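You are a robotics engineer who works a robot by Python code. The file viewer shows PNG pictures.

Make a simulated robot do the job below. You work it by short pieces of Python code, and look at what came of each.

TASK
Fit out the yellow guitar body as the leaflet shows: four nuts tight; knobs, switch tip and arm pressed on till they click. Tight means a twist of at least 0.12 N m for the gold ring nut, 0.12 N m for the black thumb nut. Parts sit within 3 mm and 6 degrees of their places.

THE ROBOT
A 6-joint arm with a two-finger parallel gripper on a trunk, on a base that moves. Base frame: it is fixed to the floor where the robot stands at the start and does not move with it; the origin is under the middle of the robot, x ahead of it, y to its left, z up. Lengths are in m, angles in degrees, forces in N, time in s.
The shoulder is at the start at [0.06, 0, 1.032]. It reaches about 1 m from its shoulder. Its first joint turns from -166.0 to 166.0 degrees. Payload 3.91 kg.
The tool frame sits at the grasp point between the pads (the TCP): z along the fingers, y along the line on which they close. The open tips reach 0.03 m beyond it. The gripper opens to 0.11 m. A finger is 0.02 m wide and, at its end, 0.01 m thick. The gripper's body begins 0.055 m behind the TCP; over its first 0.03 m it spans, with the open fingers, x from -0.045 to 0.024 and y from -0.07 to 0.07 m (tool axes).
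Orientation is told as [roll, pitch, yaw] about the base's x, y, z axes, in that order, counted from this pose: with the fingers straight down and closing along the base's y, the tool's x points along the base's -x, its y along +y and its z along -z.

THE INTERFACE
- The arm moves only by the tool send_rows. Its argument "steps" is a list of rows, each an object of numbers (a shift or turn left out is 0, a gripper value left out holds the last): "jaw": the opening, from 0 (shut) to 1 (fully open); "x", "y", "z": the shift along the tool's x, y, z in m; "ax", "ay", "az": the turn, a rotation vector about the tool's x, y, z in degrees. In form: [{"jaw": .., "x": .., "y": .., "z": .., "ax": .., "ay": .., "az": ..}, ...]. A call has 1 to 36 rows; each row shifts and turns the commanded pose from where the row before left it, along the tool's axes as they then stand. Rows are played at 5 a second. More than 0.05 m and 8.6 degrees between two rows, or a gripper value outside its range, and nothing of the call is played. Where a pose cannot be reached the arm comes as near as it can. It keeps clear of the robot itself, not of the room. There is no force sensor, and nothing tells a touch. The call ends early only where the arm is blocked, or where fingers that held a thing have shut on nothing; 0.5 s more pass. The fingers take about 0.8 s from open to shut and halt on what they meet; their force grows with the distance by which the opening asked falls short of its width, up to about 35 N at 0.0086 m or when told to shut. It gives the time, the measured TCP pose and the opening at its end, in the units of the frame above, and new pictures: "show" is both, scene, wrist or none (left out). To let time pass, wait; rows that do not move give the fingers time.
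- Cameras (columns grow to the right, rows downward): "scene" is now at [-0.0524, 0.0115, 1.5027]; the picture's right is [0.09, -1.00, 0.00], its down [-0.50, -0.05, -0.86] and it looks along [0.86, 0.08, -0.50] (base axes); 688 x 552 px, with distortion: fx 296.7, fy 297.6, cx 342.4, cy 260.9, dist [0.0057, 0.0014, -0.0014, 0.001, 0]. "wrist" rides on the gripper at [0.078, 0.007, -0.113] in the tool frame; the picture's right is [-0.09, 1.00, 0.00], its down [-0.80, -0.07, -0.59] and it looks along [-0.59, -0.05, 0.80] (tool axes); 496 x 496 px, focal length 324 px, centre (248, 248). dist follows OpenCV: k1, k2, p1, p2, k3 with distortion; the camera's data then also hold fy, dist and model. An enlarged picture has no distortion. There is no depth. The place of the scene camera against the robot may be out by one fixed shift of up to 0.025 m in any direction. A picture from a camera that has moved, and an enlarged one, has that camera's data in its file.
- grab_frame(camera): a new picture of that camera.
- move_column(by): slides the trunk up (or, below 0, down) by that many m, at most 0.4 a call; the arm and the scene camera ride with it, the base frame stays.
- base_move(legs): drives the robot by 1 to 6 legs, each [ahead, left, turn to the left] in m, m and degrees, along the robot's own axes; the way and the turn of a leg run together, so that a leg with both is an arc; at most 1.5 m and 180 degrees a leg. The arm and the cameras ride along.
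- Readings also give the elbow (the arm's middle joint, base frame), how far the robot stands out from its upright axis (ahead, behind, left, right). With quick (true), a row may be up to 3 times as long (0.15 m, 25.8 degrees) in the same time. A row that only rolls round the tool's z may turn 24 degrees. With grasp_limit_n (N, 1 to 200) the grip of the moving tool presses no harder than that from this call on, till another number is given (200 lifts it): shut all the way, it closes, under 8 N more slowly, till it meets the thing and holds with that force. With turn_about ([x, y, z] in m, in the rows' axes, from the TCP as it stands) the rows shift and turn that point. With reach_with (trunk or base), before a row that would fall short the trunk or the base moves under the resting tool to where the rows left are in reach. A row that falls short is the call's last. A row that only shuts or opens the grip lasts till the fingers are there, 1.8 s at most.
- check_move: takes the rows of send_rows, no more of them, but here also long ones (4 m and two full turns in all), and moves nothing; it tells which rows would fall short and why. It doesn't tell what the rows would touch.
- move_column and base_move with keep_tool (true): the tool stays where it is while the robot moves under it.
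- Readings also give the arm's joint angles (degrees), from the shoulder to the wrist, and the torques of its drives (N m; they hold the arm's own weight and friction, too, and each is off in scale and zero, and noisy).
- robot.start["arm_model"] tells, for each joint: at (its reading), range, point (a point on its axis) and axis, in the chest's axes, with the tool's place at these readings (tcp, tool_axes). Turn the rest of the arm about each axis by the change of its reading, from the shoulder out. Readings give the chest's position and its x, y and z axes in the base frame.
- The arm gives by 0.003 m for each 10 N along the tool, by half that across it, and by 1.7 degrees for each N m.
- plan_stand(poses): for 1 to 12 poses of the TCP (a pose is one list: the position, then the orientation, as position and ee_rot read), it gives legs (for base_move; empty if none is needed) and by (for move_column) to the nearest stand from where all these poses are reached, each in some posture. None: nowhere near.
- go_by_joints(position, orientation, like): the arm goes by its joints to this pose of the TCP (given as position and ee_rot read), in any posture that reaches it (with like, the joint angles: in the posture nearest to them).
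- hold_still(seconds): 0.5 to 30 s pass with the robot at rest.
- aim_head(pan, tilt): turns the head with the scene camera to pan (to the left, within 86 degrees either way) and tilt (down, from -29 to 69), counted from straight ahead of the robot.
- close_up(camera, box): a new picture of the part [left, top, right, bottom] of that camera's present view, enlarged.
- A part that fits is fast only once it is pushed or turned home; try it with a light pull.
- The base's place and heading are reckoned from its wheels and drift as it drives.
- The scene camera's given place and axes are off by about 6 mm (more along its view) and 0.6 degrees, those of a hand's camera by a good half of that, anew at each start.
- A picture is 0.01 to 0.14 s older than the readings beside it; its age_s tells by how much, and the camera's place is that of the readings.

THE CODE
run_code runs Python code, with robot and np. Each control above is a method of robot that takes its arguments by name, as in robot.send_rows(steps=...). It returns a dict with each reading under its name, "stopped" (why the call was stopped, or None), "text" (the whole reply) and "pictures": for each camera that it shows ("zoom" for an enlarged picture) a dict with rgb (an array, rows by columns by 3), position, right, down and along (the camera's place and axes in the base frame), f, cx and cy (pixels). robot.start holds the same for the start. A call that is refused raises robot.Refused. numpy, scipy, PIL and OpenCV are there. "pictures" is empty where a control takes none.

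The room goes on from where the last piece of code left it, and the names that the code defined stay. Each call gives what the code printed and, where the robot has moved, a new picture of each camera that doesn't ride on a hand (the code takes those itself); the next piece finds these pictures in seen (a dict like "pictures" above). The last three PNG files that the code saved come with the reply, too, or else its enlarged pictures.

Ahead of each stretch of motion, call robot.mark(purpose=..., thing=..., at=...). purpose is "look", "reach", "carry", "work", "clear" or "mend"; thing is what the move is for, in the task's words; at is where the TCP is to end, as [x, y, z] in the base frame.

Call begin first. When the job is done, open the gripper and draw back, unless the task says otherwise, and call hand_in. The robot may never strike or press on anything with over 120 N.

Request:
begin()

```text
The code runs in /workdir/runs/start0.
t: 0.0
position: [0.4843, 0.1826, 1.1783]
ee_rot: [0.0, 0.0, 0.0]
grip_width: 0.1099
joint angles: [-31.3, 20.0, 0.0, 73.0, 0.0, 86.9, 31.3]
joint torques: [0.34, -19.79, 0.13, -9.76, -0.77, 0.03, 0.0]
elbow: [0.146, 0.0555, 1.4548]
trunk travel left (down, up): [-0.447, 0.093]
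robot x, y, heading: [-0.0043, 0.0026, 0.2]
stands out: [0.534, 0.28, 0.286, 0.28]
chest position: [0.0018, -0.0001, 1.0327]
chest axes: [[1.0, 0.0, -0.0007], [0.0, 1.0, -0.0006], [0.0007, 0.0006, 1.0]]
head pan, tilt: [5.2, 30.1]
at 0 s; pictures: scene
```

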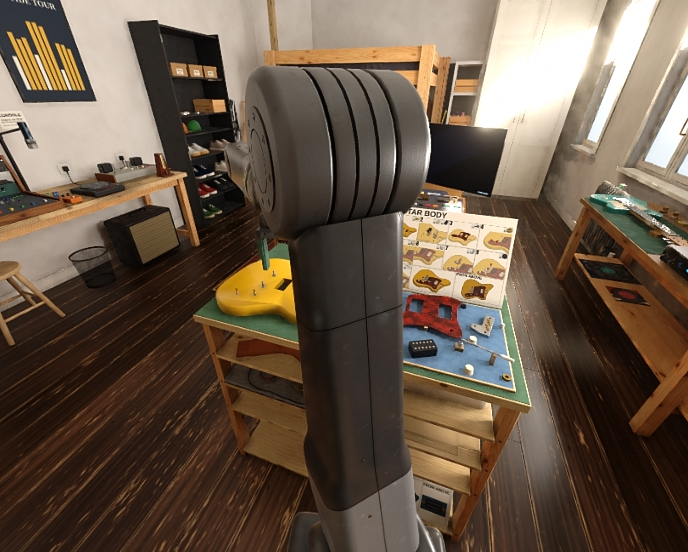

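```python
import json
from PIL import Image
print({k:v for k,v in robot.start.items() if k!='pictures'})
r=robot.grab_frame(camera='wrist')
print(r['text'])
w=r['pictures']['wrist']; print({k:v for k,v in w.items() if k!='rgb'})
Image.fromarray(w['rgb']).save('w.png')
r=robot.close_up(camera='scene',box=[390,195,530,315])
z=r['pictures']['zoom'];print({k:v for k,v in z.items() if k!='rgb'}, z['rgb'].shape)
Image.fromarray(z['rgb']).save('z1.png')
r=robot.close_up(camera='scene',box=[390,285,540,405])
z=r['pictures']['zoom']
Image.fromarray(z['rgb']).save('z2.png')
```

```text
{'stopped': None, 'text': 't: 0.0\nposition: [0.4843, 0.1826, 1.1783]\nee_rot: [0.0, 0.0, 0.0]\ngrip_width: 0.1099\njoint angles: [-31.3, 20.0, 0.0, 73.0, 0.0, 86.9, 31.3]\njoint torques: [0.34, -19.79, 0.13, -9.76, -0.77, 0.03, 0.0]\nelbow: [0.146, 0.0555, 1.4548]\ntrunk travel left (down, up): [-0.447, 0.093]\nrobot x, y, heading: [-0.0043, 0.0026, 0.2]\nstands out: [0.534, 0.28, 0.286, 0.28]\nchest position: [0.0018, -0.0001, 1.0327]\nchest axes: [[1.0, 0.0, -0.0007], [0.0, 1.0, -0.0006], [0.0007, 0.0006, 1.0]]\nhead pan, tilt: [5.2, 30.1]', 't': 0.0, 'position': [0.4843, 0.1826, 1.1783], 'ee_rot': [0.0, 0.0, 0.0], 'grip_width': 0.1099, 'joint angles': [-31.3, 20.0, 0.0, 73.0, 0.0, 86.9, 31.3], 'joint torques': [0.34, -19.79, 0.13, -9.76, -0.77, 0.03, 0.0], 'elbow': [0.146, 0.0555, 1.4548], 'trunk travel left (down, up)': [-0.447, 0.093], 'robot x, y, heading': [-0.0043, 0.0026, 0.2], 'stands out': [0.534, 0.28, 0.286, 0.28], 'chest position': [0.0018, -0.0001, 1.0327], 'chest axes': [[1.0, 0.0, -0.0007], [0.0, 1.0, -0.0006], [0.0007, 0.0006, 1.0]], 'head pan, tilt': [5.2, 30.1], 'arm_model': {'at': [-31.31, 20.04, 0.0, 73.02, 0.0, 86.95, 31.31], 'range': [[-164.0, 164.0], [-84.0, 118.0], [0.0,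 0.0], [2.0, 152.0], [-164.0, 164.0], [-115.0, 115.0], [-172.0, 172.0]], 'point': [[0.0594, -0.0005, -0.1798], [0.0593, -0.0006, 0.0002], [0.097, 0.0223, 0.1214], [0.1448, 0.0513, 0.4213], [0.2408, 0.1097, 0.3654], [0.4835, 0.1811, 0.3525], [0.4835, 0.1812, 0.2825]], 'axis': [[0.0007, 0.0006, -1.0], [-0.5197, 0.8543, 0.0002], [0.0, 0.0, 0.0], [-0.5197, 0.8543, 0.0002], [0.8532, 0.519, -0.0524], [-0.5197, 0.8543, 0.0001], [0.0006, 0.0005, -1.0]], 'slides': [False, False, False, False, False, False, False], 'tcp': [0.4836, 0.1812, 0.1475], 'tool_axes': [[-1.0, 0.0, -0.0006], [0.0, 1.0, 0.0005], [0.0006, 0.0005, -1.0]]}}
taken
{'position': array([0.4067, 0.1891, 1.2913]), 'right': array([ 8.690e-02,  9.962e-01, -8.000e-04]), 'down': array([ 0.8013, -0.0694,  0.5942]), 'along': array([ 0.5919, -0.0523, -0.8043]), 'f': 323.5, 'cx': 248.0, 'cy': 248.0, 'age_s': 0.04}
{'position': array([-0.0524,  0.0115,  1.5027]), 'right': array([ 9.050e-02, -9.959e-01,  6.000e-04]), 'down': array([-0.5007, -0.046 , -0.8644]), 'along': array([ 0.8609,  0.078 , -0.5028]), 'f': 1360.0, 'cx': -193.1, 'cy': 300.6, 'age_s': 0.03} (548, 688, 3)
at 0 s; pictures: w.png, z1.png, z2.png
```

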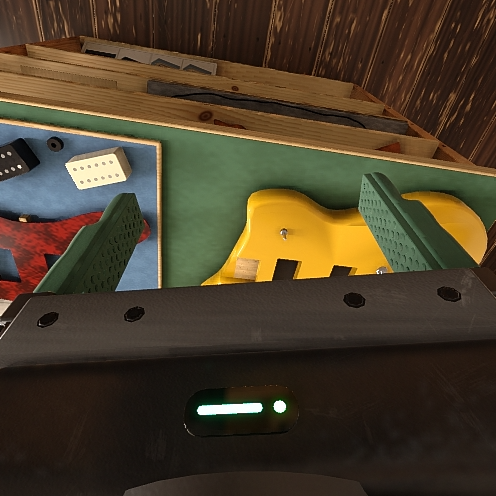

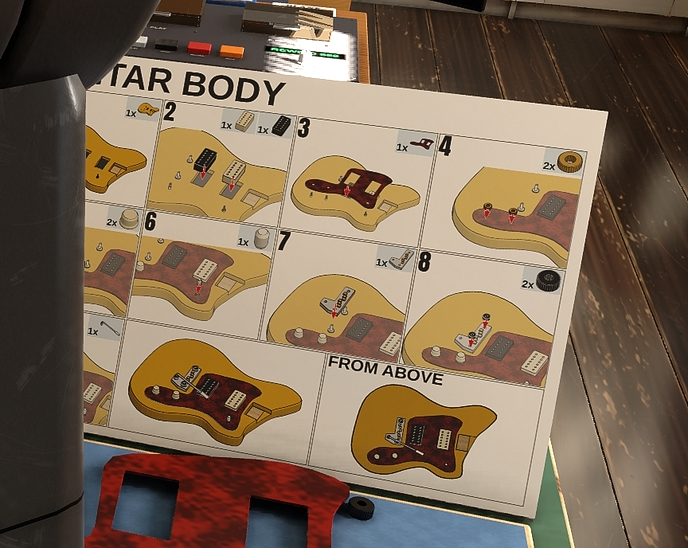

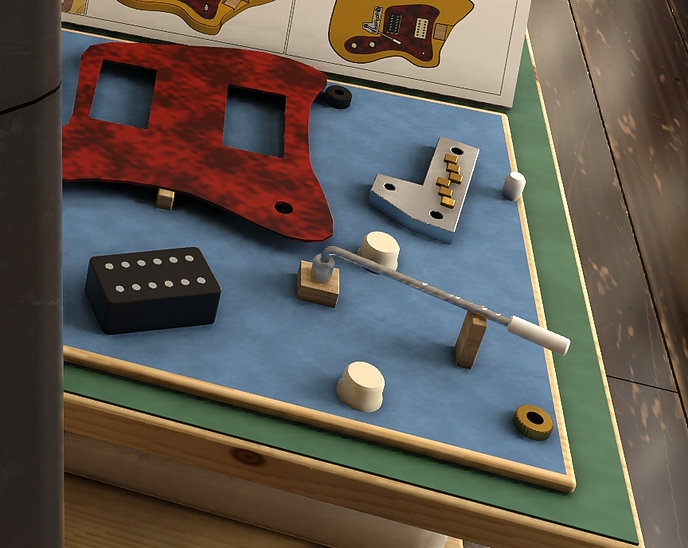

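```python
def zoom(cam,box,name=None):
    r=robot.close_up(camera=cam,box=[float(b) for b in box]); z=r['pictures']['zoom']
    if name: Image.fromarray(z['rgb']).save(name)
    return z
z=zoom('scene',[400,212,460,260],'z1.png')
z=zoom('scene',[455,215,515,263],'z2.png')
z=zoom('scene',[200,245,310,335],'z3.png')
```

```text
at 0 s; pictures: z1.png, z2.png, z3.png
```

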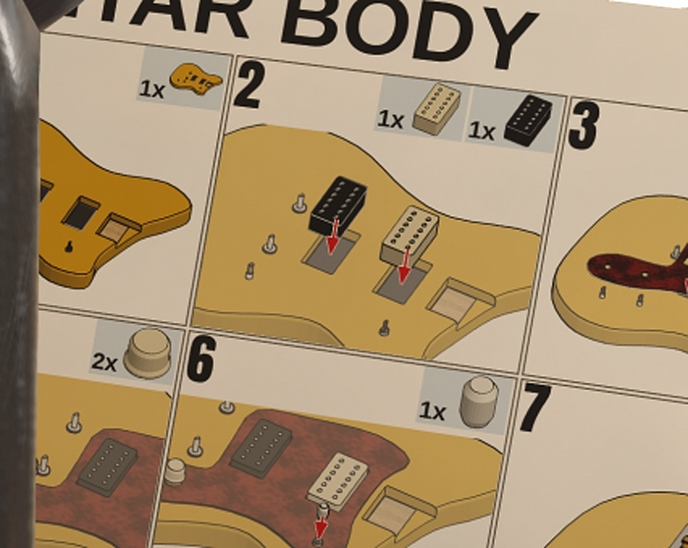

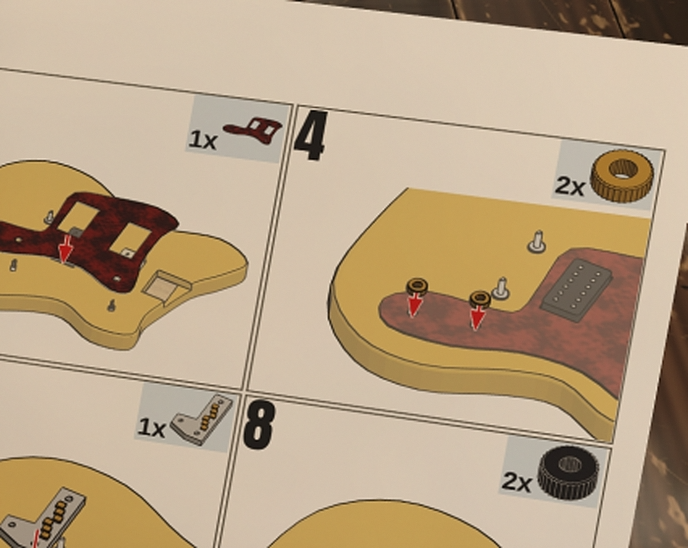

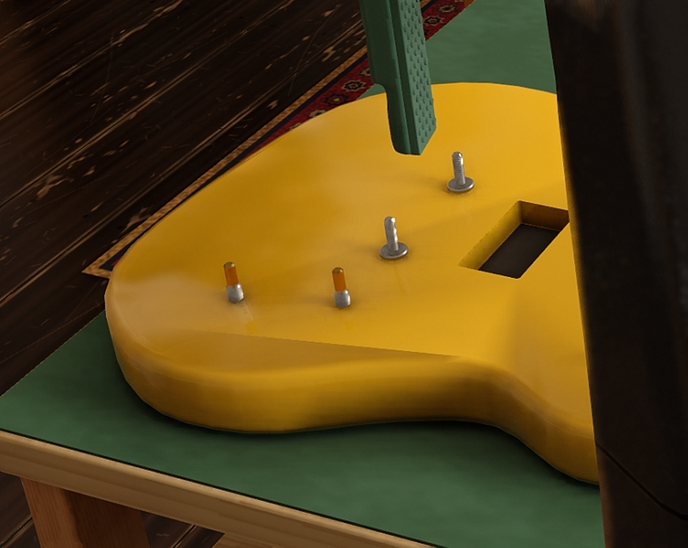

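```python
z=zoom('scene',[440,240,510,285],'z1.png')
z=zoom('scene',[400,258,460,303],'z2.png')
z=zoom('scene',[452,268,502,308],'z3.png')
```

```text
at 0 s; pictures: z1.png, z2.png, z3.png
```

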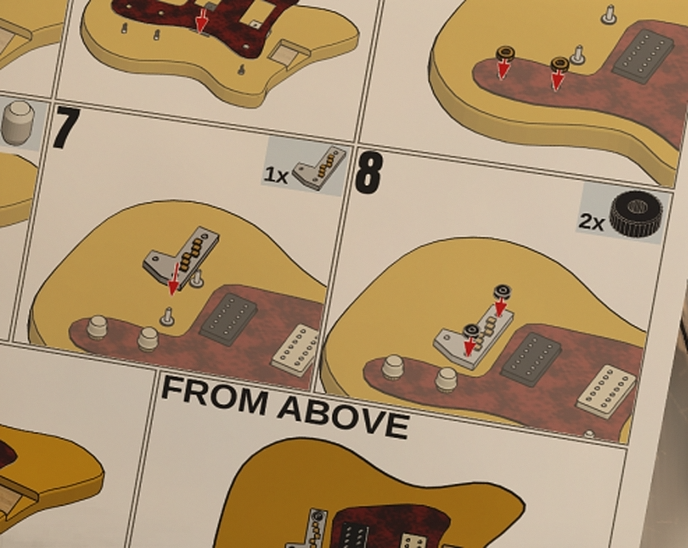

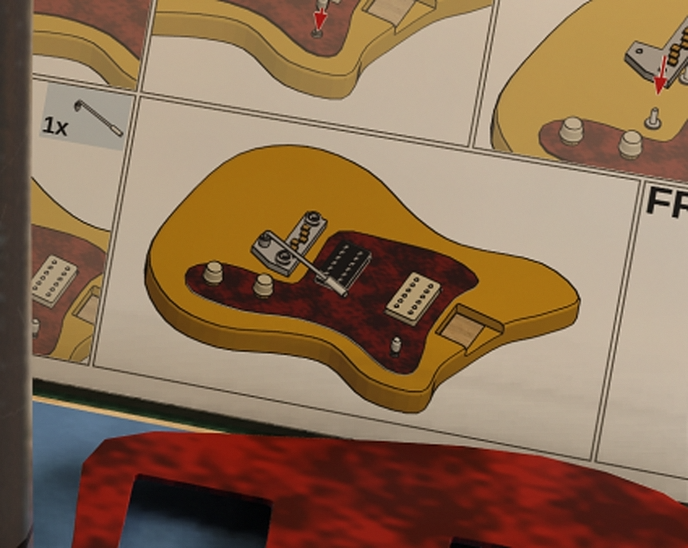

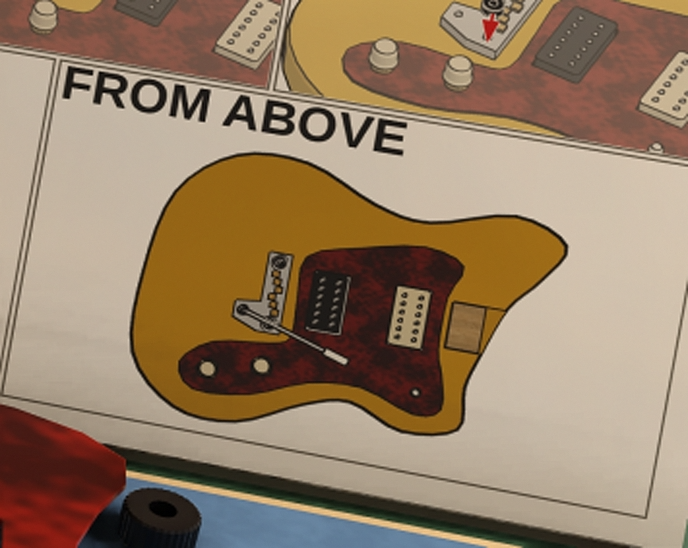

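```python
import cv2, pickle, time
from scipy.spatial.transform import Rotation as Rot, Slerp
from scipy.optimize import least_squares
np.set_printoptions(precision=4,suppress=True,linewidth=160)
R0=np.diag([-1.,1,-1])
def Rof(rpy): return Rot.from_euler('xyz',rpy,degrees=True).as_matrix()@R0
def rpyof(R): return Rot.from_matrix(R@R0.T).as_euler('xyz',degrees=True)
S={'last':robot.start}
def upd(r):
    if 'position' in r: S['last']=r
    return r
def pose(): return np.array(S['last']['position']),Rof(S['last']['ee_rot'])
PICS={}
def keep(name,z,cam):
    z=dict(z); z['cam']=cam; z['tp'],z['tR']=pose(); z['grip']=S['last']['grip_width']; PICS[name]=z; return z
def snap(name,cam='wrist',box=None,save=True):
    if box is None: z=robot.grab_frame(camera=cam)['pictures'][cam]
    else: z=robot.close_up(camera=cam,box=[float(b) for b in box])['pictures']['zoom']
    z=keep(name,z,cam)
    if save: Image.fromarray(z['rgb']).save(name+'.png')
    return z
def camRT(z):
    R=np.array([z['right'],z['down'],z['along']]).T
    u,s,vt=np.linalg.svd(R); R=u@vt
    return R,np.array(z['position'],float)
def ray(z,uv):
    if isinstance(z,str): z=PICS[z]
    R,t=camRT(z)
    d=R@np.array([(uv[0]-z['cx'])/z['f'],(uv[1]-z['cy'])/z.get('fy',z['f']),1.]); return t,d/np.linalg.norm(d)
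def proj(z,P):
    if isinstance(z,str): z=PICS[z]
    R,t=camRT(z); q=(np.atleast_2d(P)-t)@R
    return np.squeeze(np.c_[z['cx']+z['f']*q[:,0]/q[:,2],z['cy']+z.get('fy',z['f'])*q[:,1]/q[:,2]])
def onz(z,uv,h):
    t,d=ray(z,uv); return t+d*(h-t[2])/d[2]
def tri(obs):
    A=np.zeros((3,3));b=np.zeros(3);L=[]
    for z,uv in obs:
        t,d=ray(z,uv);M=np.eye(3)-np.outer(d,d);A+=M;b+=M@t;L.append((M,t))
    P=np.linalg.solve(A,b); return P,np.array([np.linalg.norm(M@(P-t)) for M,t in L])
snap('s0','scene',save=False); snap('w0',save=False)
snap('s0body','scene',[200,245,310,335],save=False);snap('s0tray','scene',[390,285,540,405],save=False)
z=snap('w0a','wrist',[0,110,170,280]);print({k:v for k,v in z.items() if k!='rgb'},z['rgb'].shape)
z=snap('w0b','wrist',[210,150,400,300])
print({k:v for k,v in PICS['s0'].items() if k!='rgb'})
```

```text
{'position': array([0.4067, 0.1891, 1.2913]), 'right': array([ 0.0869,  0.9962, -0.0008]), 'down': array([ 0.8013, -0.0694,  0.5942]), 'along': array([ 0.5919, -0.0523, -0.8043]), 'f': 943.9, 'cx': 723.6, 'cy': 402.6, 'age_s': 0.04, 'cam': 'wrist', 'tp': array([0.4843, 0.1826, 1.1783]), 'tR': array([[-1.,  0.,  0.],
       [ 0.,  1.,  0.],
       [ 0.,  0., -1.]]), 'grip': 0.1099} (496, 496, 3)
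{'position': array([-0.0524,  0.0115,  1.5027]), 'right': array([ 0.0905, -0.9959,  0.0006]), 'down': array([-0.5007, -0.046 , -0.8644]), 'along': array([ 0.8609,  0.078 , -0.5028]), 'f': 296.7, 'cx': 342.4, 'cy': 260.9, 'fy': 297.6, 'dist': array([ 0.0057,  0.0014, -0.0014,  0.001 ,  0.    ]), 'model': 'radial', 'age_s': 0.03, 'cam': 'scene', 'tp': array([0.4843, 0.1826, 1.1783]), 'tR': array([[-1.,  0.,  0.],
       [ 0.,  1.,  0.],
       [ 0.,  0., -1.]]), 'grip': 0.1099}
at 0 s; pictures: w0a.png, w0b.png
```

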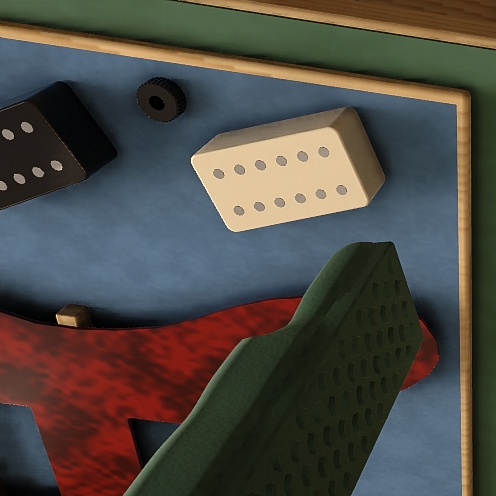

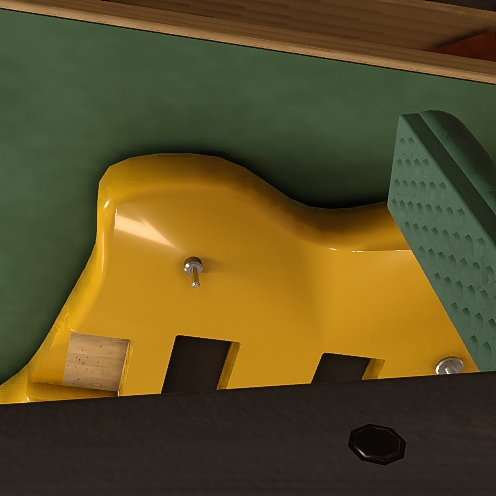

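```python
print(tri([('s0tray',(111,266)),('w0a',(56,166))]))
print(tri([('s0tray',(120,289)),('w0a',(27,127))]))
print(tri([('s0body',(393,251)),('w0b',(450,368))]))
```

```text
(array([ 0.5485, -0.1256,  0.8956]), array([0.0069, 0.0069]))
(array([ 0.5301, -0.1286,  0.8962]), array([0.0068, 0.0068]))
(array([0.7224, 0.3486, 0.94  ]), array([0.0045, 0.0045]))
at 0 s; pictures: none, as the robot has not moved
```

```python
def ang(a,b): d=np.array(b)-np.array(a); return np.degrees(np.arctan2(d[1],d[0]))
for h in (0.88,0.90,0.92):
    a=onz('w0a',(218.5,174),h);b=onz('w0a',(323.5,152),h);c=onz('w0a',(238.5,211),h);d=onz('w0a',(342,189.5),h)
    print(h,(a+b+c+d)/4,ang(a,b),np.linalg.norm(a-b),np.linalg.norm(a-c))
    a=onz('w0a',(190,156),h);b=onz('w0a',(334,125),h);c=onz('w0a',(229,233),h);print(np.linalg.norm(a-b),np.linalg.norm(a-c))
a=onz('w0b',(176,335),.92);b=onz('w0b',(240,342),.92);c=onz('w0b',(161,394),.92);print(a,b,ang(a,b),ang(a,c),np.linalg.norm(a-b))
a=onz('w0b',(322,352),.92);b=onz('w0b',(386,359),.92);print(a,b)
print(onz('w0b',(192,266),.92))
for n,uv in dict(pot1=(235,299),pot2=(342,303),b1=(393,251),b2=(460,185)).items(): print(n,onz('s0body',uv,.93))
for n,uv in dict(knob1=(362,395),knob2=(379,258),gold=(533,425),tip=(514,190),thumb=(338,100),bridge=(435,200),arm=(320,285),armend=(565,347),blk=(155,295)).items(): print(n,onz('s0tray',uv,.885))
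```

```text
0.88 [ 0.5654 -0.0307  0.88  ] 96.69373838396086 0.052017223918227995 0.018735431489432484
0.07046409077691658 0.03882621731090224
0.9 [ 0.5577 -0.02    0.9   ] 96.69373838396099 0.04948781842743159 0.017824396649197473
0.06703768227816059 0.03693824175481657
0.92 [ 0.55   -0.0093  0.92  ] 96.69373838396098 0.046958412936635184 0.01691336180896246
0.06361127377940462 0.035050266198730785
[0.7024 0.2062 0.92  ] [0.7105 0.2419 0.92  ] 77.17977707734475 -13.26913446918479 0.036656872400724676
[0.7218 0.2884 0.92  ] [0.7302 0.3252 0.92  ]
[0.6567 0.2161 0.92  ]
pot1 [0.6855 0.4185 0.93  ]
pot2 [0.6873 0.3611 0.93  ]
b1 [0.736  0.3496 0.93  ]
b2 [0.8043 0.3322 0.93  ]
knob1 [ 0.4822 -0.2601  0.885 ]
knob2 [ 0.5887 -0.2987  0.885 ]
gold [ 0.4703 -0.3465  0.885 ]
tip [ 0.6591 -0.4043  0.885 ]
thumb [ 0.7439 -0.3134  0.885 ]
bridge [ 0.6447 -0.3496  0.885 ]
arm [ 0.5627 -0.257   0.885 ]
armend [ 0.5271 -0.3852  0.885 ]
blk [ 0.5456 -0.1567  0.885 ]
at 0 s; pictures: none, as the robot has not moved
```

```python
from scipy.interpolate import CubicSpline, PchipInterpolator
S['cp'],S['cR']=pose(); S['jaw']=1.0
LOG=[]
def rows_from(poses,jaws,p0=None,Rr=None):
    p=S['cp'] if p0 is None else p0; R=S['cR'] if Rr is None else Rr; rows=[]
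    for (q,Q),j in zip(poses,jaws):
        d=R.T@(q-p); a=Rot.from_matrix(R.T@Q).as_rotvec(degrees=True)
        row=dict(x=float(d[0]),y=float(d[1]),z=float(d[2]),ax=float(a[0]),ay=float(a[1]),az=float(a[2]))
        row={k:v for k,v in row.items() if abs(v)>1e-7}
        if j is not None: row['jaw']=float(j)
        if not row: row={'x':0.0}
        rows.append(row); p,R=q,Q
    return rows
def report(r):
    p,R=pose()
    print('t',r['t'],'pos',r['position'],'rot',r['ee_rot'],'grip',r['grip_width'],'err mm',np.round((p-S['cp'])*1e3,1),'stopped',r['stopped'])
    print('   q',r['joint angles'],'tau',r['joint torques'])
def play(poses,jaws,quiet=False,**kw):
    for i in range(0,len(poses),36):
        rows=rows_from(poses[i:i+36],jaws[i:i+36])
        r=upd(robot.send_rows(steps=rows,**kw))
        S['cp'],S['cR']=poses[i:i+36][-1]
        for j in jaws[i:i+36]:
            if j is not None: S['jaw']=j
        LOG.append(dict(r={k:v for k,v in r.items() if k!='pictures'},cp=S['cp'].copy(),cR=S['cR'].copy()))
        if r['stopped']:
            print(r['text']); break
    if not quiet: report(r)
    return r
def path(vias,v=0.036,w=7.0,nmin=2,ramp=2.0):
    """vias: list of (pos, rpy or yaw or None). Smooth path with eased ends."""
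    P=[S['cp']];Rs=[S['cR']]
    for p,o in vias:
        P.append(np.array(p,float))
        Rs.append(Rs[-1] if o is None else (Rof([0,0,o]) if np.isscalar(o) else (o if np.ndim(o)==2 else Rof(o))))
    P=np.array(P); RR=Rot.from_matrix(Rs)
    seg=[max(np.linalg.norm(P[i+1]-P[i])/v,np.degrees((RR[i].inv()*RR[i+1]).magnitude())/w,1e-3) for i in range(len(P)-1)]
    u=np.r_[0,np.cumsum(seg)]; f=PchipInterpolator(u,P); sl=Slerp(u,RR)
    uu=np.linspace(0,u[-1],600); PP=f(uu); QQ=sl(uu)
    ds=np.maximum(np.linalg.norm(np.diff(PP,axis=0),axis=1)/v,np.degrees((QQ[:-1].inv()*QQ[1:]).magnitude())/w)+1e-9
    s=np.r_[0,np.cumsum(ds)]; L=s[-1]
    n=max(nmin,1)
    while True:
        k=np.arange(n)+0.5; wt=np.minimum(1,np.minimum(k+0.3,n-k+0.0)/ramp)
        if wt.sum()>=L: break
        n+=1
    ss=np.cumsum(wt)/wt.sum()*L; ui=np.clip(np.interp(ss,s,uu),0,u[-1]); ui[-1]=u[-1]
    return [(f(x),sl(x).as_matrix()) for x in ui]
def go(vias,width=None,jspan=(0,1),v=0.036,w=7.0,nmin=2,quiet=False,**kw):
    ps=path(vias,v,w,nmin); n=len(ps); jaws=[None]*n
    if width is not None:
        j0=S['jaw'];j1=width/0.11
        jaws[min(n-1,int(jspan[0]*n))]=j1
    return play(ps,jaws,quiet=quiet,**kw)
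robot.mark(purpose='reach',thing='cream pickup',at=[0.565,-0.03,0.90])
r=go([((0.535,0.06,1.11),-38)])
snap('w1'); snap('s1','scene',save=False)
```

```text
t 2.7 pos [0.5352, 0.0593, 1.1103] rot [0.2, 0.0, -38.1] grip 0.1099 err mm [ 0.2 -0.7  0.3] stopped None
   q [-14.9, 24.4, 0.0, 78.2, 0.1, 77.2, 52.9] tau [0.02, -22.01, 0.2, -8.99, -0.73, 0.03, 0.04]
at 3 s; pictures: scene, w1.png
```

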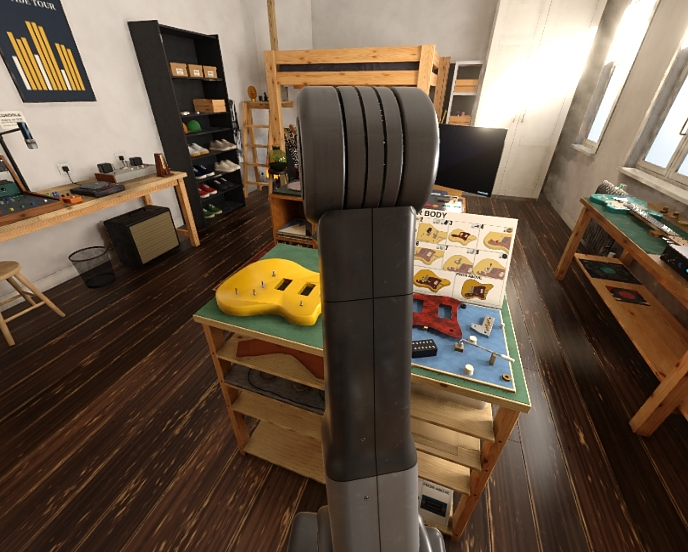

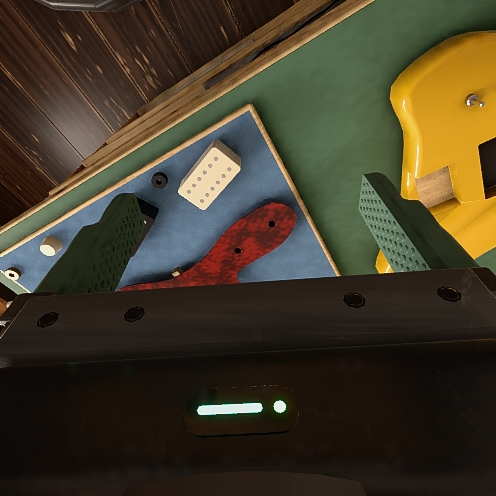

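```python
snap('w1a','wrist',[145,120,255,230]); snap('w1b','wrist',[200,180,310,290],save=False); snap('w1c','wrist',[376,85,496,205])
snap('w1L','wrist',[80,180,170,270],save=False);snap('w1R','wrist',[340,160,430,250],save=False)
snap('w1d','wrist',[0,210,100,310],save=False)
snap('s1body','scene',[225,255,325,330])
```

```text
at 3 s; pictures: w1a.png, w1c.png, s1body.png
```

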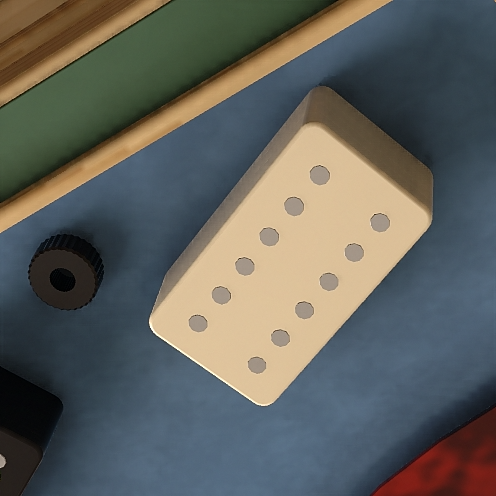

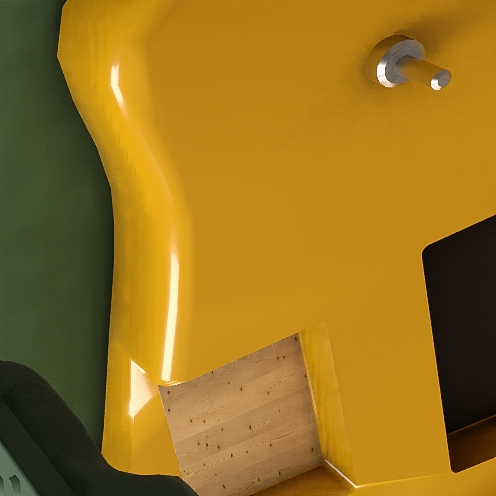

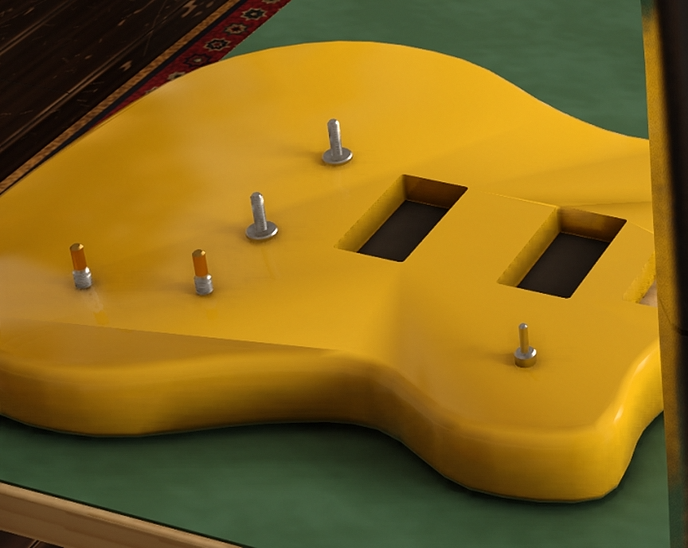

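```python
from scipy import ndimage as ndi
def blob(name,uv,rad=14):
    im=PICS[name]['rgb'].astype(float); u,v=int(round(uv[0])),int(round(uv[1]))
    x0,y0=max(0,u-rad),max(0,v-rad); sub=im[y0:v+rad+1,x0:u+rad+1]
    c=im[v-1:v+2,u-1:u+2].mean((0,1)); bord=np.r_[sub[0],sub[-1],sub[:,0],sub[:,-1]]; b=np.median(bord,0)
    t=((sub-b)@(c-b))/((c-b)@(c-b)); lab,n=ndi.label(t>0.5); m=ndi.binary_fill_holes(lab==lab[v-y0,u-x0])
    yy,xx=np.nonzero(m); return np.array([xx.mean()+x0+0.5,yy.mean()+y0+0.5]),m.sum()
OBS={}
def add(pt,name,uv): OBS.setdefault(pt,{})[name]=np.array(uv,float)
A0=[(323,152),(302,156),(281,161),(260,165),(239,170),(218,174),(342,189),(321,194),(300,198),(279,202),(259,206),(238,211)]
A1=[(319,175),(294,206),(269,237),(245,266),(221,295),(198,323),(380,222),(354,252),(329,282),(304,310),(280,338),(257,365)]
for i in range(12):
    add(f'cp{i}','w0a',blob('w0a',A0[i],9)[0]); add(f'cp{i}','w1a',blob('w1a',A1[i],16)[0])
    print(tri(list(OBS[f'cp{i}'].items())))
print(tri([('w0b',(196,283)),('w1c',(441,81))]))
print(tri([('w0b',(176,335)),('w1c',(421,248))]))
print(tri([('w0a',(157,103)),('w1a',(63,280))]))
```

```text
(array([0.5462, 0.0048, 0.9013]), array([0.0009, 0.0009]))
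(array([ 0.5473, -0.0049,  0.9013]), array([0.0009, 0.0009]))
(array([ 0.5485, -0.0148,  0.901 ]), array([0.0009, 0.0009]))
(array([ 0.5496, -0.0245,  0.9012]), array([0.0009, 0.0009]))
(array([ 0.5508, -0.0343,  0.9009]), array([0.0009, 0.0009]))
(array([ 0.5519, -0.0442,  0.9008]), array([0.001, 0.001]))
(array([0.5635, 0.0071, 0.902 ]), array([0.0008, 0.0008]))
(array([ 0.5646, -0.0025,  0.9021]), array([0.0008, 0.0008]))
(array([ 0.5658, -0.0124,  0.9019]), array([0.0008, 0.0008]))
(array([ 0.5667, -0.0218,  0.9026]), array([0.0009, 0.0009]))
(array([ 0.568 , -0.0318,  0.9019]), array([0.0009, 0.0009]))
(array([ 0.569 , -0.0415,  0.9022]), array([0.0009, 0.0009]))
(array([0.6663, 0.2179, 0.9232]), array([0.0006, 0.0006]))
(array([0.7126, 0.2067, 0.9068]), array([0.0002, 0.0002]))
(array([ 0.5253, -0.0701,  0.8804]), array([0.001, 0.001]))
at 3 s; pictures: none, as the robot has not moved
```

```python
robot.mark(purpose='reach',thing='cream pickup',at=[0.558,-0.018,0.915])
r=go([((0.5577,-0.018,0.99),-83.3)],width=0.066,jspan=(0.2,1))
snap('w2'); print(proj('w2',[0.5577,-0.018,0.901]))
```

```text
t 5.0 pos [0.5572, -0.0183, 0.9911] rot [0.1, 0.1, -83.4] grip 0.0656 err mm [-0.5 -0.3  1.1] stopped None
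   q [-5.3, 34.3, 0.0, 84.7, 0.1, 60.9, 88.6] tau [-0.01, -24.64, 0.13, -8.17, -0.73, 0.0, -0.04]
[248.7211 158.8872]
at 5 s; pictures: scene, w2.png
```

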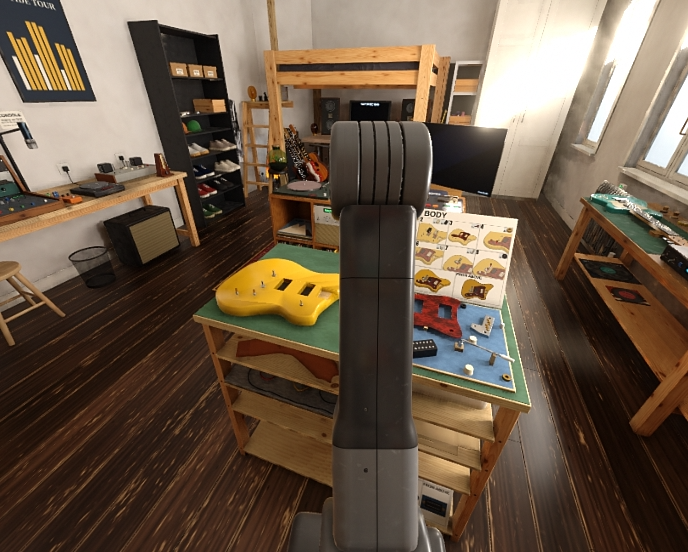

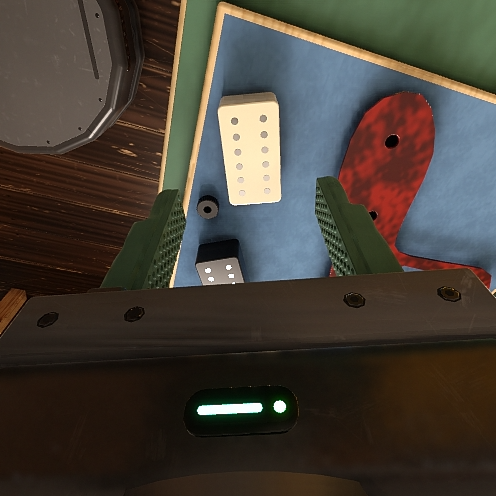

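```python
snap('w2a','wrist',[180,85,320,225]); snap('w2b','wrist',[320,85,460,225],save=False);snap('w2c','wrist',[180,210,265,295],save=False)
snap('w2L','wrist',[125,175,215,265],save=False);snap('w2R','wrist',[295,165,385,255],save=False)
def mosaic(names,out,cols=2):
    ims=[PICS[n]['rgb'] if isinstance(n,str) else n for n in names]
    h=max(i.shape[0] for i in ims);w=max(i.shape[1] for i in ims);rows=(len(ims)+cols-1)//cols
    M=np.zeros((rows*h,cols*w,3),np.uint8)
    for k,i in enumerate(ims): M[(k//cols)*h:(k//cols)*h+i.shape[0],(k%cols)*w:(k%cols)*w+i.shape[1]]=i
    Image.fromarray(M).save(out)
mosaic(['w1L','w1R','w2L','w2R'],'m1.png'); mosaic(['w1b','w2b','w2c','w1d'],'m2.png')
snap('s2body','scene',[225,255,340,335],save=False)
for n in ('w0','w1','w2'):
    z=PICS[n];R,t=camRT(z);print(z['tR'].T@(t-z['tp']),Rot.from_matrix(z['tR'].T@R).as_rotvec(degrees=True))
for n in ('w2','w2a','w2L'): print([PICS[n][k] for k in ('f','cx','cy')])
```

```text
[ 0.0776  0.0065 -0.113 ] [-27.5634 -30.1472  91.4265]
[ 0.0785  0.0077 -0.1134] [-27.6056 -30.1177  91.32  ]
[ 0.0781  0.0065 -0.1133] [-27.6403 -30.0616  91.4312]
[323.5, 248.0, 248.0]
[1146.2, 240.9, 577.5]
[1783.0, 677.9, 402.3]
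at 5 s; pictures: w2a.png, m1.png, m2.png
```

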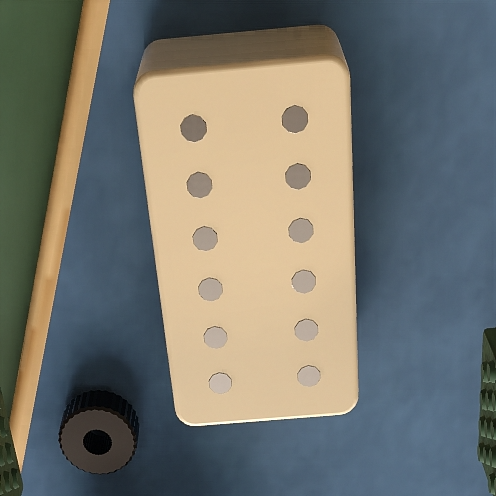

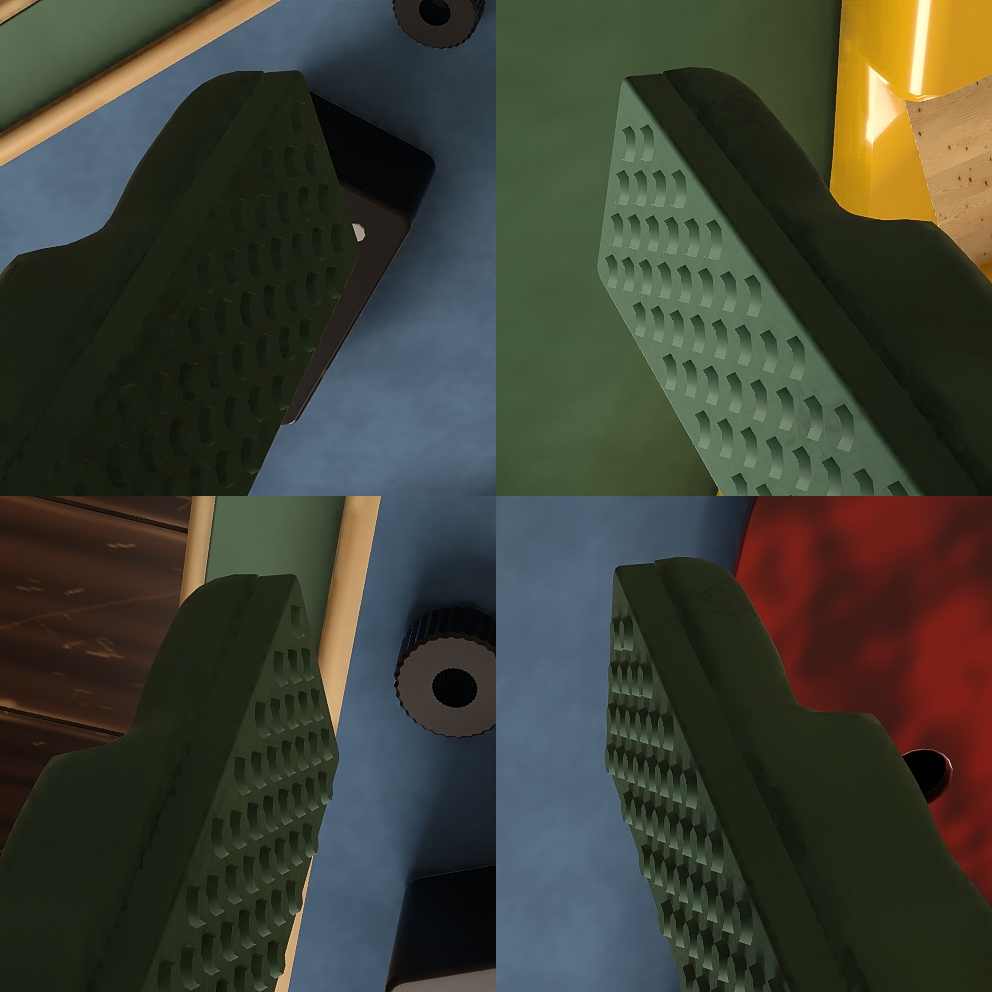

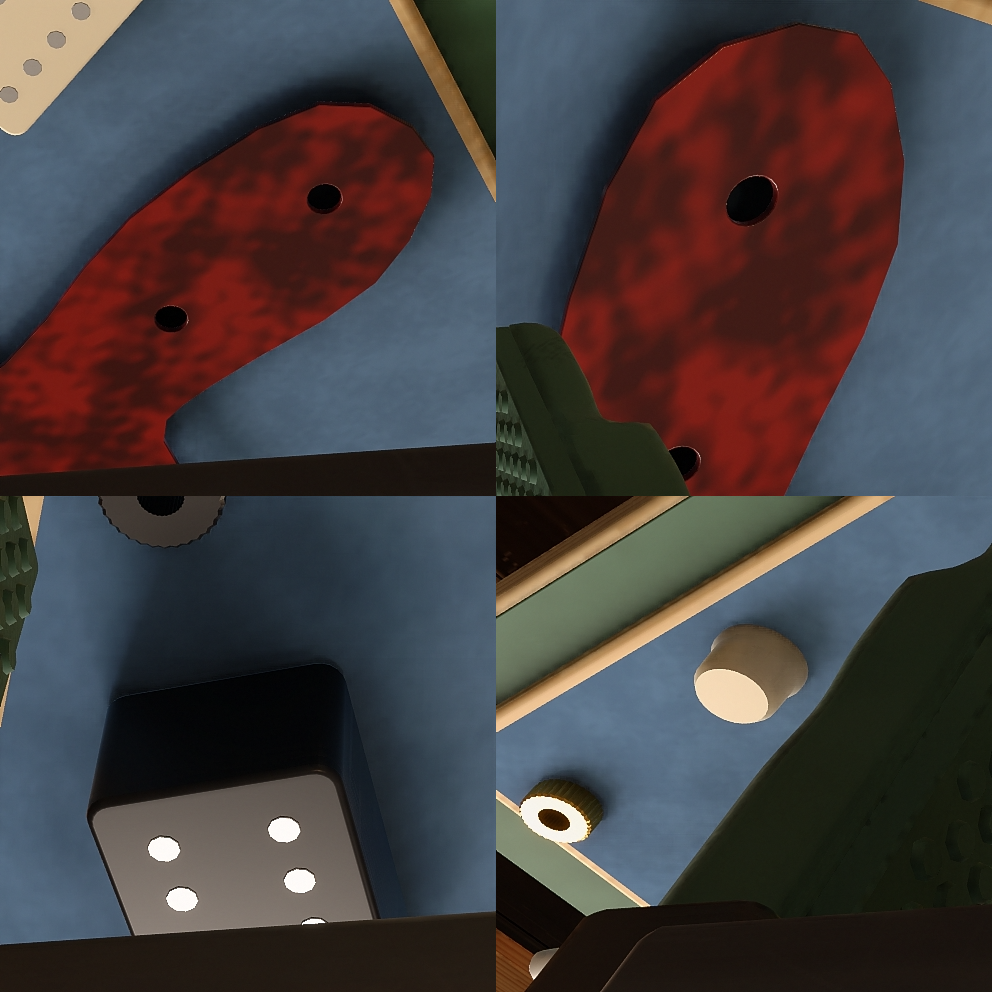

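```python
import re
A2=[(193,128),(199,185),(205,238),(210,289),(215,337),(220,383),(295,119),(298,176),(301,230),(304,281),(306,330),(308,376)]
for i in range(12): add(f'cp{i}','w2a',blob('w2a',A2[i],20)[0])
add('tn1','w0a',(157.5,103.5));add('tn1','w1a',(63.5,280));add('tn1','w2a',(97.5,442.5))
add('gh1','w1b',(325,198.5));add('gh1','w2b',(256,200.5))
add('bp0','w0a',blob('w0a',(27,127),10)[0]);add('bp6','w0a',blob('w0a',(56,166),10)[0]);add('bp1','w0a',blob('w0a',(8,134),8)[0]);add('bp7','w0a',blob('w0a',(37,172),10)[0])
for k,uv in dict(bp0=(164,352),bp1=(182,403),bp6=(284,333),bp7=(300,385)).items(): add(k,'w2c',blob('w2c',uv,24)[0])
add('swtop','w0b',(196,283));add('swtop','w1c',(441,81))
FING=[('w1L',1,-1,(302,72)),('w1L',-1,-1,(359,250)),('w1R',1,1,(128,77)),('w1R',-1,1,(101,270)),('w2L',1,-1,(298,78)),('w2L',-1,-1,(339,259)),('w2R',1,1,(118,71))]
def stop_of(n): return re.match(r'[a-z]+\d+',n).group(0)
def nominal():
    seen_={}
    for n,z in PICS.items():
        if z['cam']=='wrist':
            R,t=camRT0(z); seen_[stop_of(n)]=(z['tR'].T@(t-z['tp']),z['tR'].T@R)
    return np.mean([a for a,b in seen_.values()],0),Rot.from_matrix([b for a,b in seen_.values()]).mean().as_matrix()
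def camRT0(z):
    R=np.array([z['right'],z['down'],z['along']]).T
    u,s,vt=np.linalg.svd(R); return u@vt,np.array(z['position'],float)
CAL={'d':{}}
CAL['t0'],CAL['R0']=nominal(); CAL['t'],CAL['R']=CAL['t0'].copy(),CAL['R0'].copy()
def toolpose0(z):
    R,t=camRT0(z); Rb=R@CAL['R0'].T
    Rm=Rot.from_matrix([Rb,z['tR']]).mean().as_matrix()
    return 0.5*(t-Rm@CAL['t0']+z['tp']),Rm
def toolpose(n):
    p,R=toolpose0(PICS[n]); d=CAL['d'].get(stop_of(n),np.zeros(6))
    return p+d[:3],Rot.from_rotvec(d[3:]).as_matrix()@R
CAL['st']=np.zeros(3);CAL['sR']=np.eye(3)
def cam(n):
    z=PICS[n]
    if z['cam']=='wrist':
        p,R=toolpose(n); return R@CAL['R'],p+R@CAL['t']
    R,t=camRT0(z); return CAL['sR']@R,t+CAL['st']
def ray(n,uv):
    z=PICS[n];R,t=cam(n)
    d=R@np.array([(uv[0]-z['cx'])/z['f'],(uv[1]-z['cy'])/z.get('fy',z['f']),1.]); return t,d/np.linalg.norm(d)
def pj(z,R,t,P):
    q=(np.atleast_2d(P)-t)@R
    return np.squeeze(np.c_[z['cx']+z['f']*q[:,0]/q[:,2],z['cy']+z.get('fy',z['f'])*q[:,1]/q[:,2]])
def proj(n,P): R,t=cam(n); return pj(PICS[n],R,t,P)
def tproj(n,P): return pj(PICS[n],CAL['R'],CAL['t'],P)
def tray_(n,uv):
    z=PICS[n]; d=CAL['R']@np.array([(uv[0]-z['cx'])/z['f'],(uv[1]-z['cy'])/z['f'],1.]); return CAL['t'],d/np.linalg.norm(d)
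def tonz(n,uv,h): t,d=tray_(n,uv); return t+d*(h-t[2])/d[2]
PT={}
def BA(verbose=True):
    CAL['t0'],CAL['R0']=nominal()
    W={k:{n:uv for n,uv in o.items() if PICS[n]['cam']=='wrist'} for k,o in OBS.items()}
    pts=[k for k,o in W.items() if len({stop_of(n) for n in o})>=2]
    stops=sorted({stop_of(n) for k in pts for n in W[k]})
    base={}
    for k in pts:
        for n in W[k]: base[stop_of(n)]=toolpose0(PICS[n])
    P0=np.array([tri(list(W[k].items()))[0] for k in pts]); ns=len(stops)
    ob=[(i,stops.index(stop_of(n)),PICS[n]['f'],(uv[0]-PICS[n]['cx'])/PICS[n]['f'],(uv[1]-PICS[n]['cy'])/PICS[n]['f']) for i,k in enumerate(pts) for n,uv in W[k].items()]
    ob=np.array(ob); ip=ob[:,0].astype(int); js=ob[:,1].astype(int)
    sg=np.array([0.4 if k[:2] in('cp','bp') else 1.2 for k in pts])[ip]
    bp_=np.array([base[s][0] for s in stops]); bR=np.array([base[s][1] for s in stops])
    def res(x):
        t=CAL['t0']+x[:3]*1e-3; R=Rot.from_rotvec(x[3:6]*1e-3).as_matrix()@CAL['R0']; a,e,zt=x[6:9]*1e-3
        D=x[9:9+6*ns].reshape(ns,6)*1e-3; P=P0+x[9+6*ns:].reshape(-1,3)*1e-3
        TR=Rot.from_rotvec(D[:,3:]).as_matrix()@bR; CR=TR@R; Ct=bp_+D[:,:3]+TR@t
        q=np.einsum('ni,nij->nj',P[ip]-Ct[js],CR[js]); e1=((q[:,:2]/q[:,2:]-ob[:,3:5])*ob[:,2:3]/sg[:,None]).ravel()
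        e2=np.concatenate([(pj(PICS[n],R,t,[sx*(0.01+a),sy*(PICS[n]['grip']/2+e),0.03+zt])-uv)/3 for n,sx,sy,uv in FING])
        return np.r_[e1,e2,x[:3]/3.5,x[3:6]/6,x[6]/1,x[7]/0.5,x[8]/0.6,(D[:,:3]/0.0003).ravel(),(D[:,3:]/0.001).ravel()]
    s=least_squares(res,np.zeros(9+6*ns+3*len(pts)),loss='soft_l1',f_scale=2.5); x=s.x
    CAL['t']=CAL['t0']+x[:3]*1e-3; CAL['R']=Rot.from_rotvec(x[3:6]*1e-3).as_matrix()@CAL['R0']
    CAL['d']={st:x[9+6*i:15+6*i]*1e-3 for i,st in enumerate(stops)}
    for i,k in enumerate(pts): PT[k]=P0[i]+x[9+6*ns+3*i:12+6*ns+3*i]*1e-3
    sd=np.sqrt(np.diag(np.linalg.inv(s.jac.T@s.jac)))
    print('cam',x[:9].round(2),'sd',sd[:9].round(2),'rms',np.sqrt(np.mean(s.fun[:2*len(ob)]**2)).round(2),'t',CAL['t'])
    if verbose:
        print('fing',s.fun[2*len(ob):2*len(ob)+2*len(FING)].round(1))
        for st in stops: print(st,(CAL['d'][st]*1e3).round(2))
        E=np.abs(s.fun[:2*len(ob)]).reshape(-1,2).max(1)
        for i,k in enumerate(pts): print(k,PT[k],sd[9+6*ns+3*i:12+6*ns+3*i].round(1),E[ip==i].round(1))
BA()
```

```text
cam [-0.94 -1.09 -1.19 -4.47  0.12  0.7  -0.52  0.52  0.03] sd [0.61 0.38 0.95 1.69 2.27 2.16 0.13 0.26 0.59] rms 0.16 t [ 0.0771  0.0058 -0.1144]
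fing [-0.3 -0.3  0.2  0.  -0.3  0.2  0.3 -0.2 -0.1  0.1  0.4  0.3 -0.4  0.1]
w0 [ 0.06  0.05 -0.01  0.49 -0.26 -0.14]
w1 [-0.25 -0.01 -0.11 -0.14  0.74  0.23]
w2 [ 0.18 -0.04  0.12 -0.14 -0.24 -0.12]
cp0 [0.5485 0.0026 0.8957] [0.3 0.6 1.5] [0.2 0.1 0. ]
cp1 [ 0.5496 -0.0073  0.8958] [0.3 0.6 1.6] [0.1 0.  0. ]
cp2 [ 0.5507 -0.0172  0.8957] [0.3 0.6 1.6] [0.2 0.1 0.2]
cp3 [ 0.5518 -0.0271  0.8957] [0.3 0.7 1.6] [0.2 0.1 0. ]
cp4 [ 0.5529 -0.037   0.8958] [0.3 0.7 1.6] [0.1 0.1 0. ]
cp5 [ 0.5541 -0.047   0.8956] [0.3 0.7 1.6] [0.3 0.2 0. ]
cp6 [0.5663 0.0046 0.8958] [0.3 0.6 1.7] [0.2 0.3 0.1]
cp7 [ 0.5674 -0.0053  0.8958] [0.3 0.6 1.7] [0.2 0.1 0.1]
cp8 [ 0.5685 -0.0152  0.8957] [0.3 0.7 1.7] [0.3 0.1 0.1]
cp9 [ 0.5696 -0.025   0.8958] [0.4 0.7 1.7] [0.3 0.3 0.2]
cp10 [ 0.5707 -0.0349  0.8958] [0.4 0.7 1.7] [0.3 0.2 0. ]
cp11 [ 0.5719 -0.0449  0.8957] [0.4 0.8 1.7] [0.2 0.3 0.3]
tn1 [ 0.5265 -0.0712  0.8782] [0.4 1.  2. ] [0.3 0.1 0.3]
gh1 [ 0.6572 -0.0117  0.8824] [3.5 2.5 7.6] [0.1 0. ]
bp0 [ 0.5264 -0.1201  0.8957] [0.4 0.9 1.6] [0. 0.]
bp6 [ 0.5439 -0.116   0.8959] [0.4 0.9 1.6] [0.1 0. ]
bp1 [ 0.5286 -0.1298  0.8958] [0.4 0.9 1.6] [0.1 0. ]
bp7 [ 0.5461 -0.1258  0.8958] [0.4 0.9 1.6] [0.2 0.1]
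swtop [0.6715 0.2194 0.9186] [1.9 1.  3. ] [0.9 0.2]
at 5 s; pictures: none, as the robot has not moved
```

```python
def zat(n,uv,xy):
    t,d=ray(n,uv); s=((np.array(xy[:2])-t[:2])@d[:2])/(d[:2]@d[:2]); return t+s*d
C=np.mean([PT[f'cp{i}'] for i in range(12)],0);print(C)
a=onz('w2a',(241,66),C[2]-.001);b=onz('w2a',(268,420),C[2]-.001);print(a,b,np.linalg.norm(a-b),zat('w2a',(240,32),a))
print(np.linalg.norm(onz('w2a',(154,250),C[2]-.001)-onz('w2a',(354,236),C[2]-.001)))
add('bp6','s0tray',blob('s0tray',(111,266),7)[0]);add('bp0','s0tray',blob('s0tray',(120,289),7)[0]);add('swtop','s1body',(524,326))
add('cavN_a','w0b',(176,335));add('cavN_a','w1c',(421,248));add('cavN_a','s1body',(570,298))
PT['cavN_a']=tri([('w0b',(176,335)),('w1c',(421,248))])[0];print(PT['cavN_a'])
def fit_scene():
    ob=[(k,n,uv) for k,o in OBS.items() for n,uv in o.items() if PICS[n]['cam']=='scene' and k in PT]
    def res(x):
        CAL['st']=x[:3]*1e-3;CAL['sR']=Rot.from_rotvec(x[3:]*1e-3).as_matrix()
        return np.r_[np.concatenate([(proj(n,PT[k])-uv)/PICS[n]['f']*1000 for k,n,uv in ob]),x[:3]/15,x[3:]/10]
    s=least_squares(res,np.zeros(6));res(s.x);print('scene',s.x.round(1),[(o[0],e.round(1).tolist()) for o,e in zip(ob,s.fun[:-6].reshape(-1,2))])
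fit_scene()
h=PT['cavN_a'][2]
cN=[onz('s1body',uv,h) for uv in [(570,298),(498,283),(559,206),(628,219)]];cB=[onz('s1body',uv,h) for uv in [(403,262),(335,248),(403,174),(469,186)]]
print(np.array(cN),np.mean(cN,0),np.array(cB),np.mean(cB,0),ang(np.mean(cN,0),np.mean(cB,0)))
print(zat('s1body',(559,232),cN[2]),zat('s1body',(406,200),cB[2]))
```

```text
[ 0.5602 -0.0211  0.8957]
[0.5566 0.0129 0.8947] [ 0.5641 -0.0556  0.8947] 0.06891509224709631 [0.5566 0.0129 0.8667]
0.03770930875864783
[0.7192 0.2081 0.9008]
scene [-3.   9.6 -8.3 -0.5  1.1  3.9] [('bp0', [-0.1, 0.1]), ('bp6', [0.0, -0.1]), ('swtop', [-0.2, 0.6]), ('cavN_a', [0.2, -0.5])]
[[0.7183 0.2082 0.9008]
 [0.7268 0.2453 0.9008]
 [0.7945 0.2289 0.9008]
 [0.7864 0.1917 0.9008]] [0.7565 0.2185 0.9008] [[0.7393 0.2957 0.9008]
 [0.7476 0.3325 0.9008]
 [0.816  0.3164 0.9008]
 [0.8082 0.2792 0.9008]] [0.7778 0.306  0.9008] 76.33864123028651
[0.7943 0.2299 0.8847] [0.8159 0.3165 0.8843]
at 5 s; pictures: none, as the robot has not moved
```

```python
def grip(width,n=1,**kw):
    return play([(S['cp'],S['cR'])]*n,[width/0.11]*n,**kw)
def go_grip(vias,width,v=0.03,w=7.0,**kw):
    ps=path(vias,v,w); return play(ps+[ps[-1]],[None]*len(ps)+[width/0.11],**kw)
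robot.mark(purpose='reach',thing='cream pickup',at=[0.5602,-0.0211,0.917])
r=go_grip([((0.5604,-0.0210,0.9168),-83.5)],0.0,v=0.025,grasp_limit_n=25)
snap('w3');snap('w3a','wrist',[165,110,335,280])
```

```text
t 8.4 pos [0.5596, -0.0217, 0.9182] rot [-0.1, 0.0, -83.6] grip 0.0 err mm [-0.8 -0.7  1.4] stopped None
   q [-5.0, 41.2, 0.0, 87.5, 0.1, 51.3, 88.6] tau [0.36, -26.06, 0.19, -6.78, -0.58, 0.06, 0.01]
at 8 s; pictures: scene, w3.png, w3a.png
```

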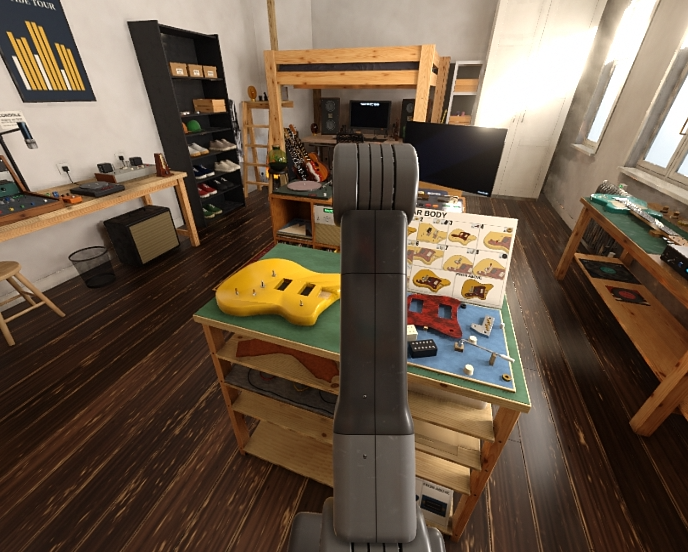

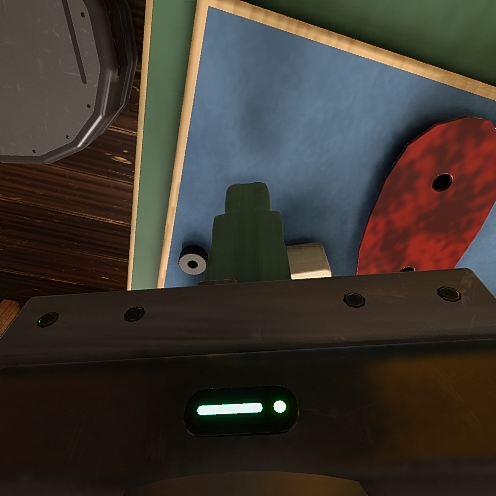

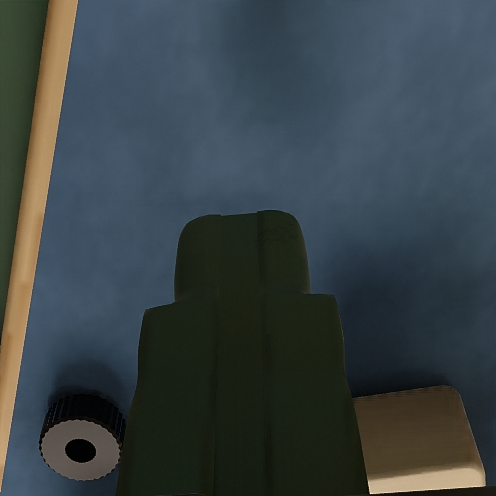

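```python
print(r['text'])
snap('s3tray','scene',[395,305,465,365]); snap('w3b','wrist',[270,215,355,300]); snap('w3c','wrist',[380,150,496,285])
```

```text
t: 8.4
position: [0.5596, -0.0217, 0.9182]
ee_rot: [-0.1, 0.0, -83.6]
grip_width: 0.0
joint angles: [-5.0, 41.2, 0.0, 87.5, 0.1, 51.3, 88.6]
joint torques: [0.36, -26.06, 0.19, -6.78, -0.58, 0.06, 0.01]
elbow: [0.3057, 0.0207, 1.3891]
joints allow a turn about the tool's z of: [80.0, -260.0]
trunk travel left (down, up): [-0.447, 0.093]
robot x, y, heading: [-0.0043, 0.0026, 0.2]
stands out: [0.618, 0.28, 0.28, 0.28]
chest position: [0.0008, -0.0012, 1.0313]
chest axes: [[1.0, 0.0, -0.0013], [0.0, 1.0, -0.0001], [0.0013, 0.0001, 1.0]]
head pan, tilt: [5.2, 30.1]
at 8 s; pictures: s3tray.png, w3b.png, w3c.png
```

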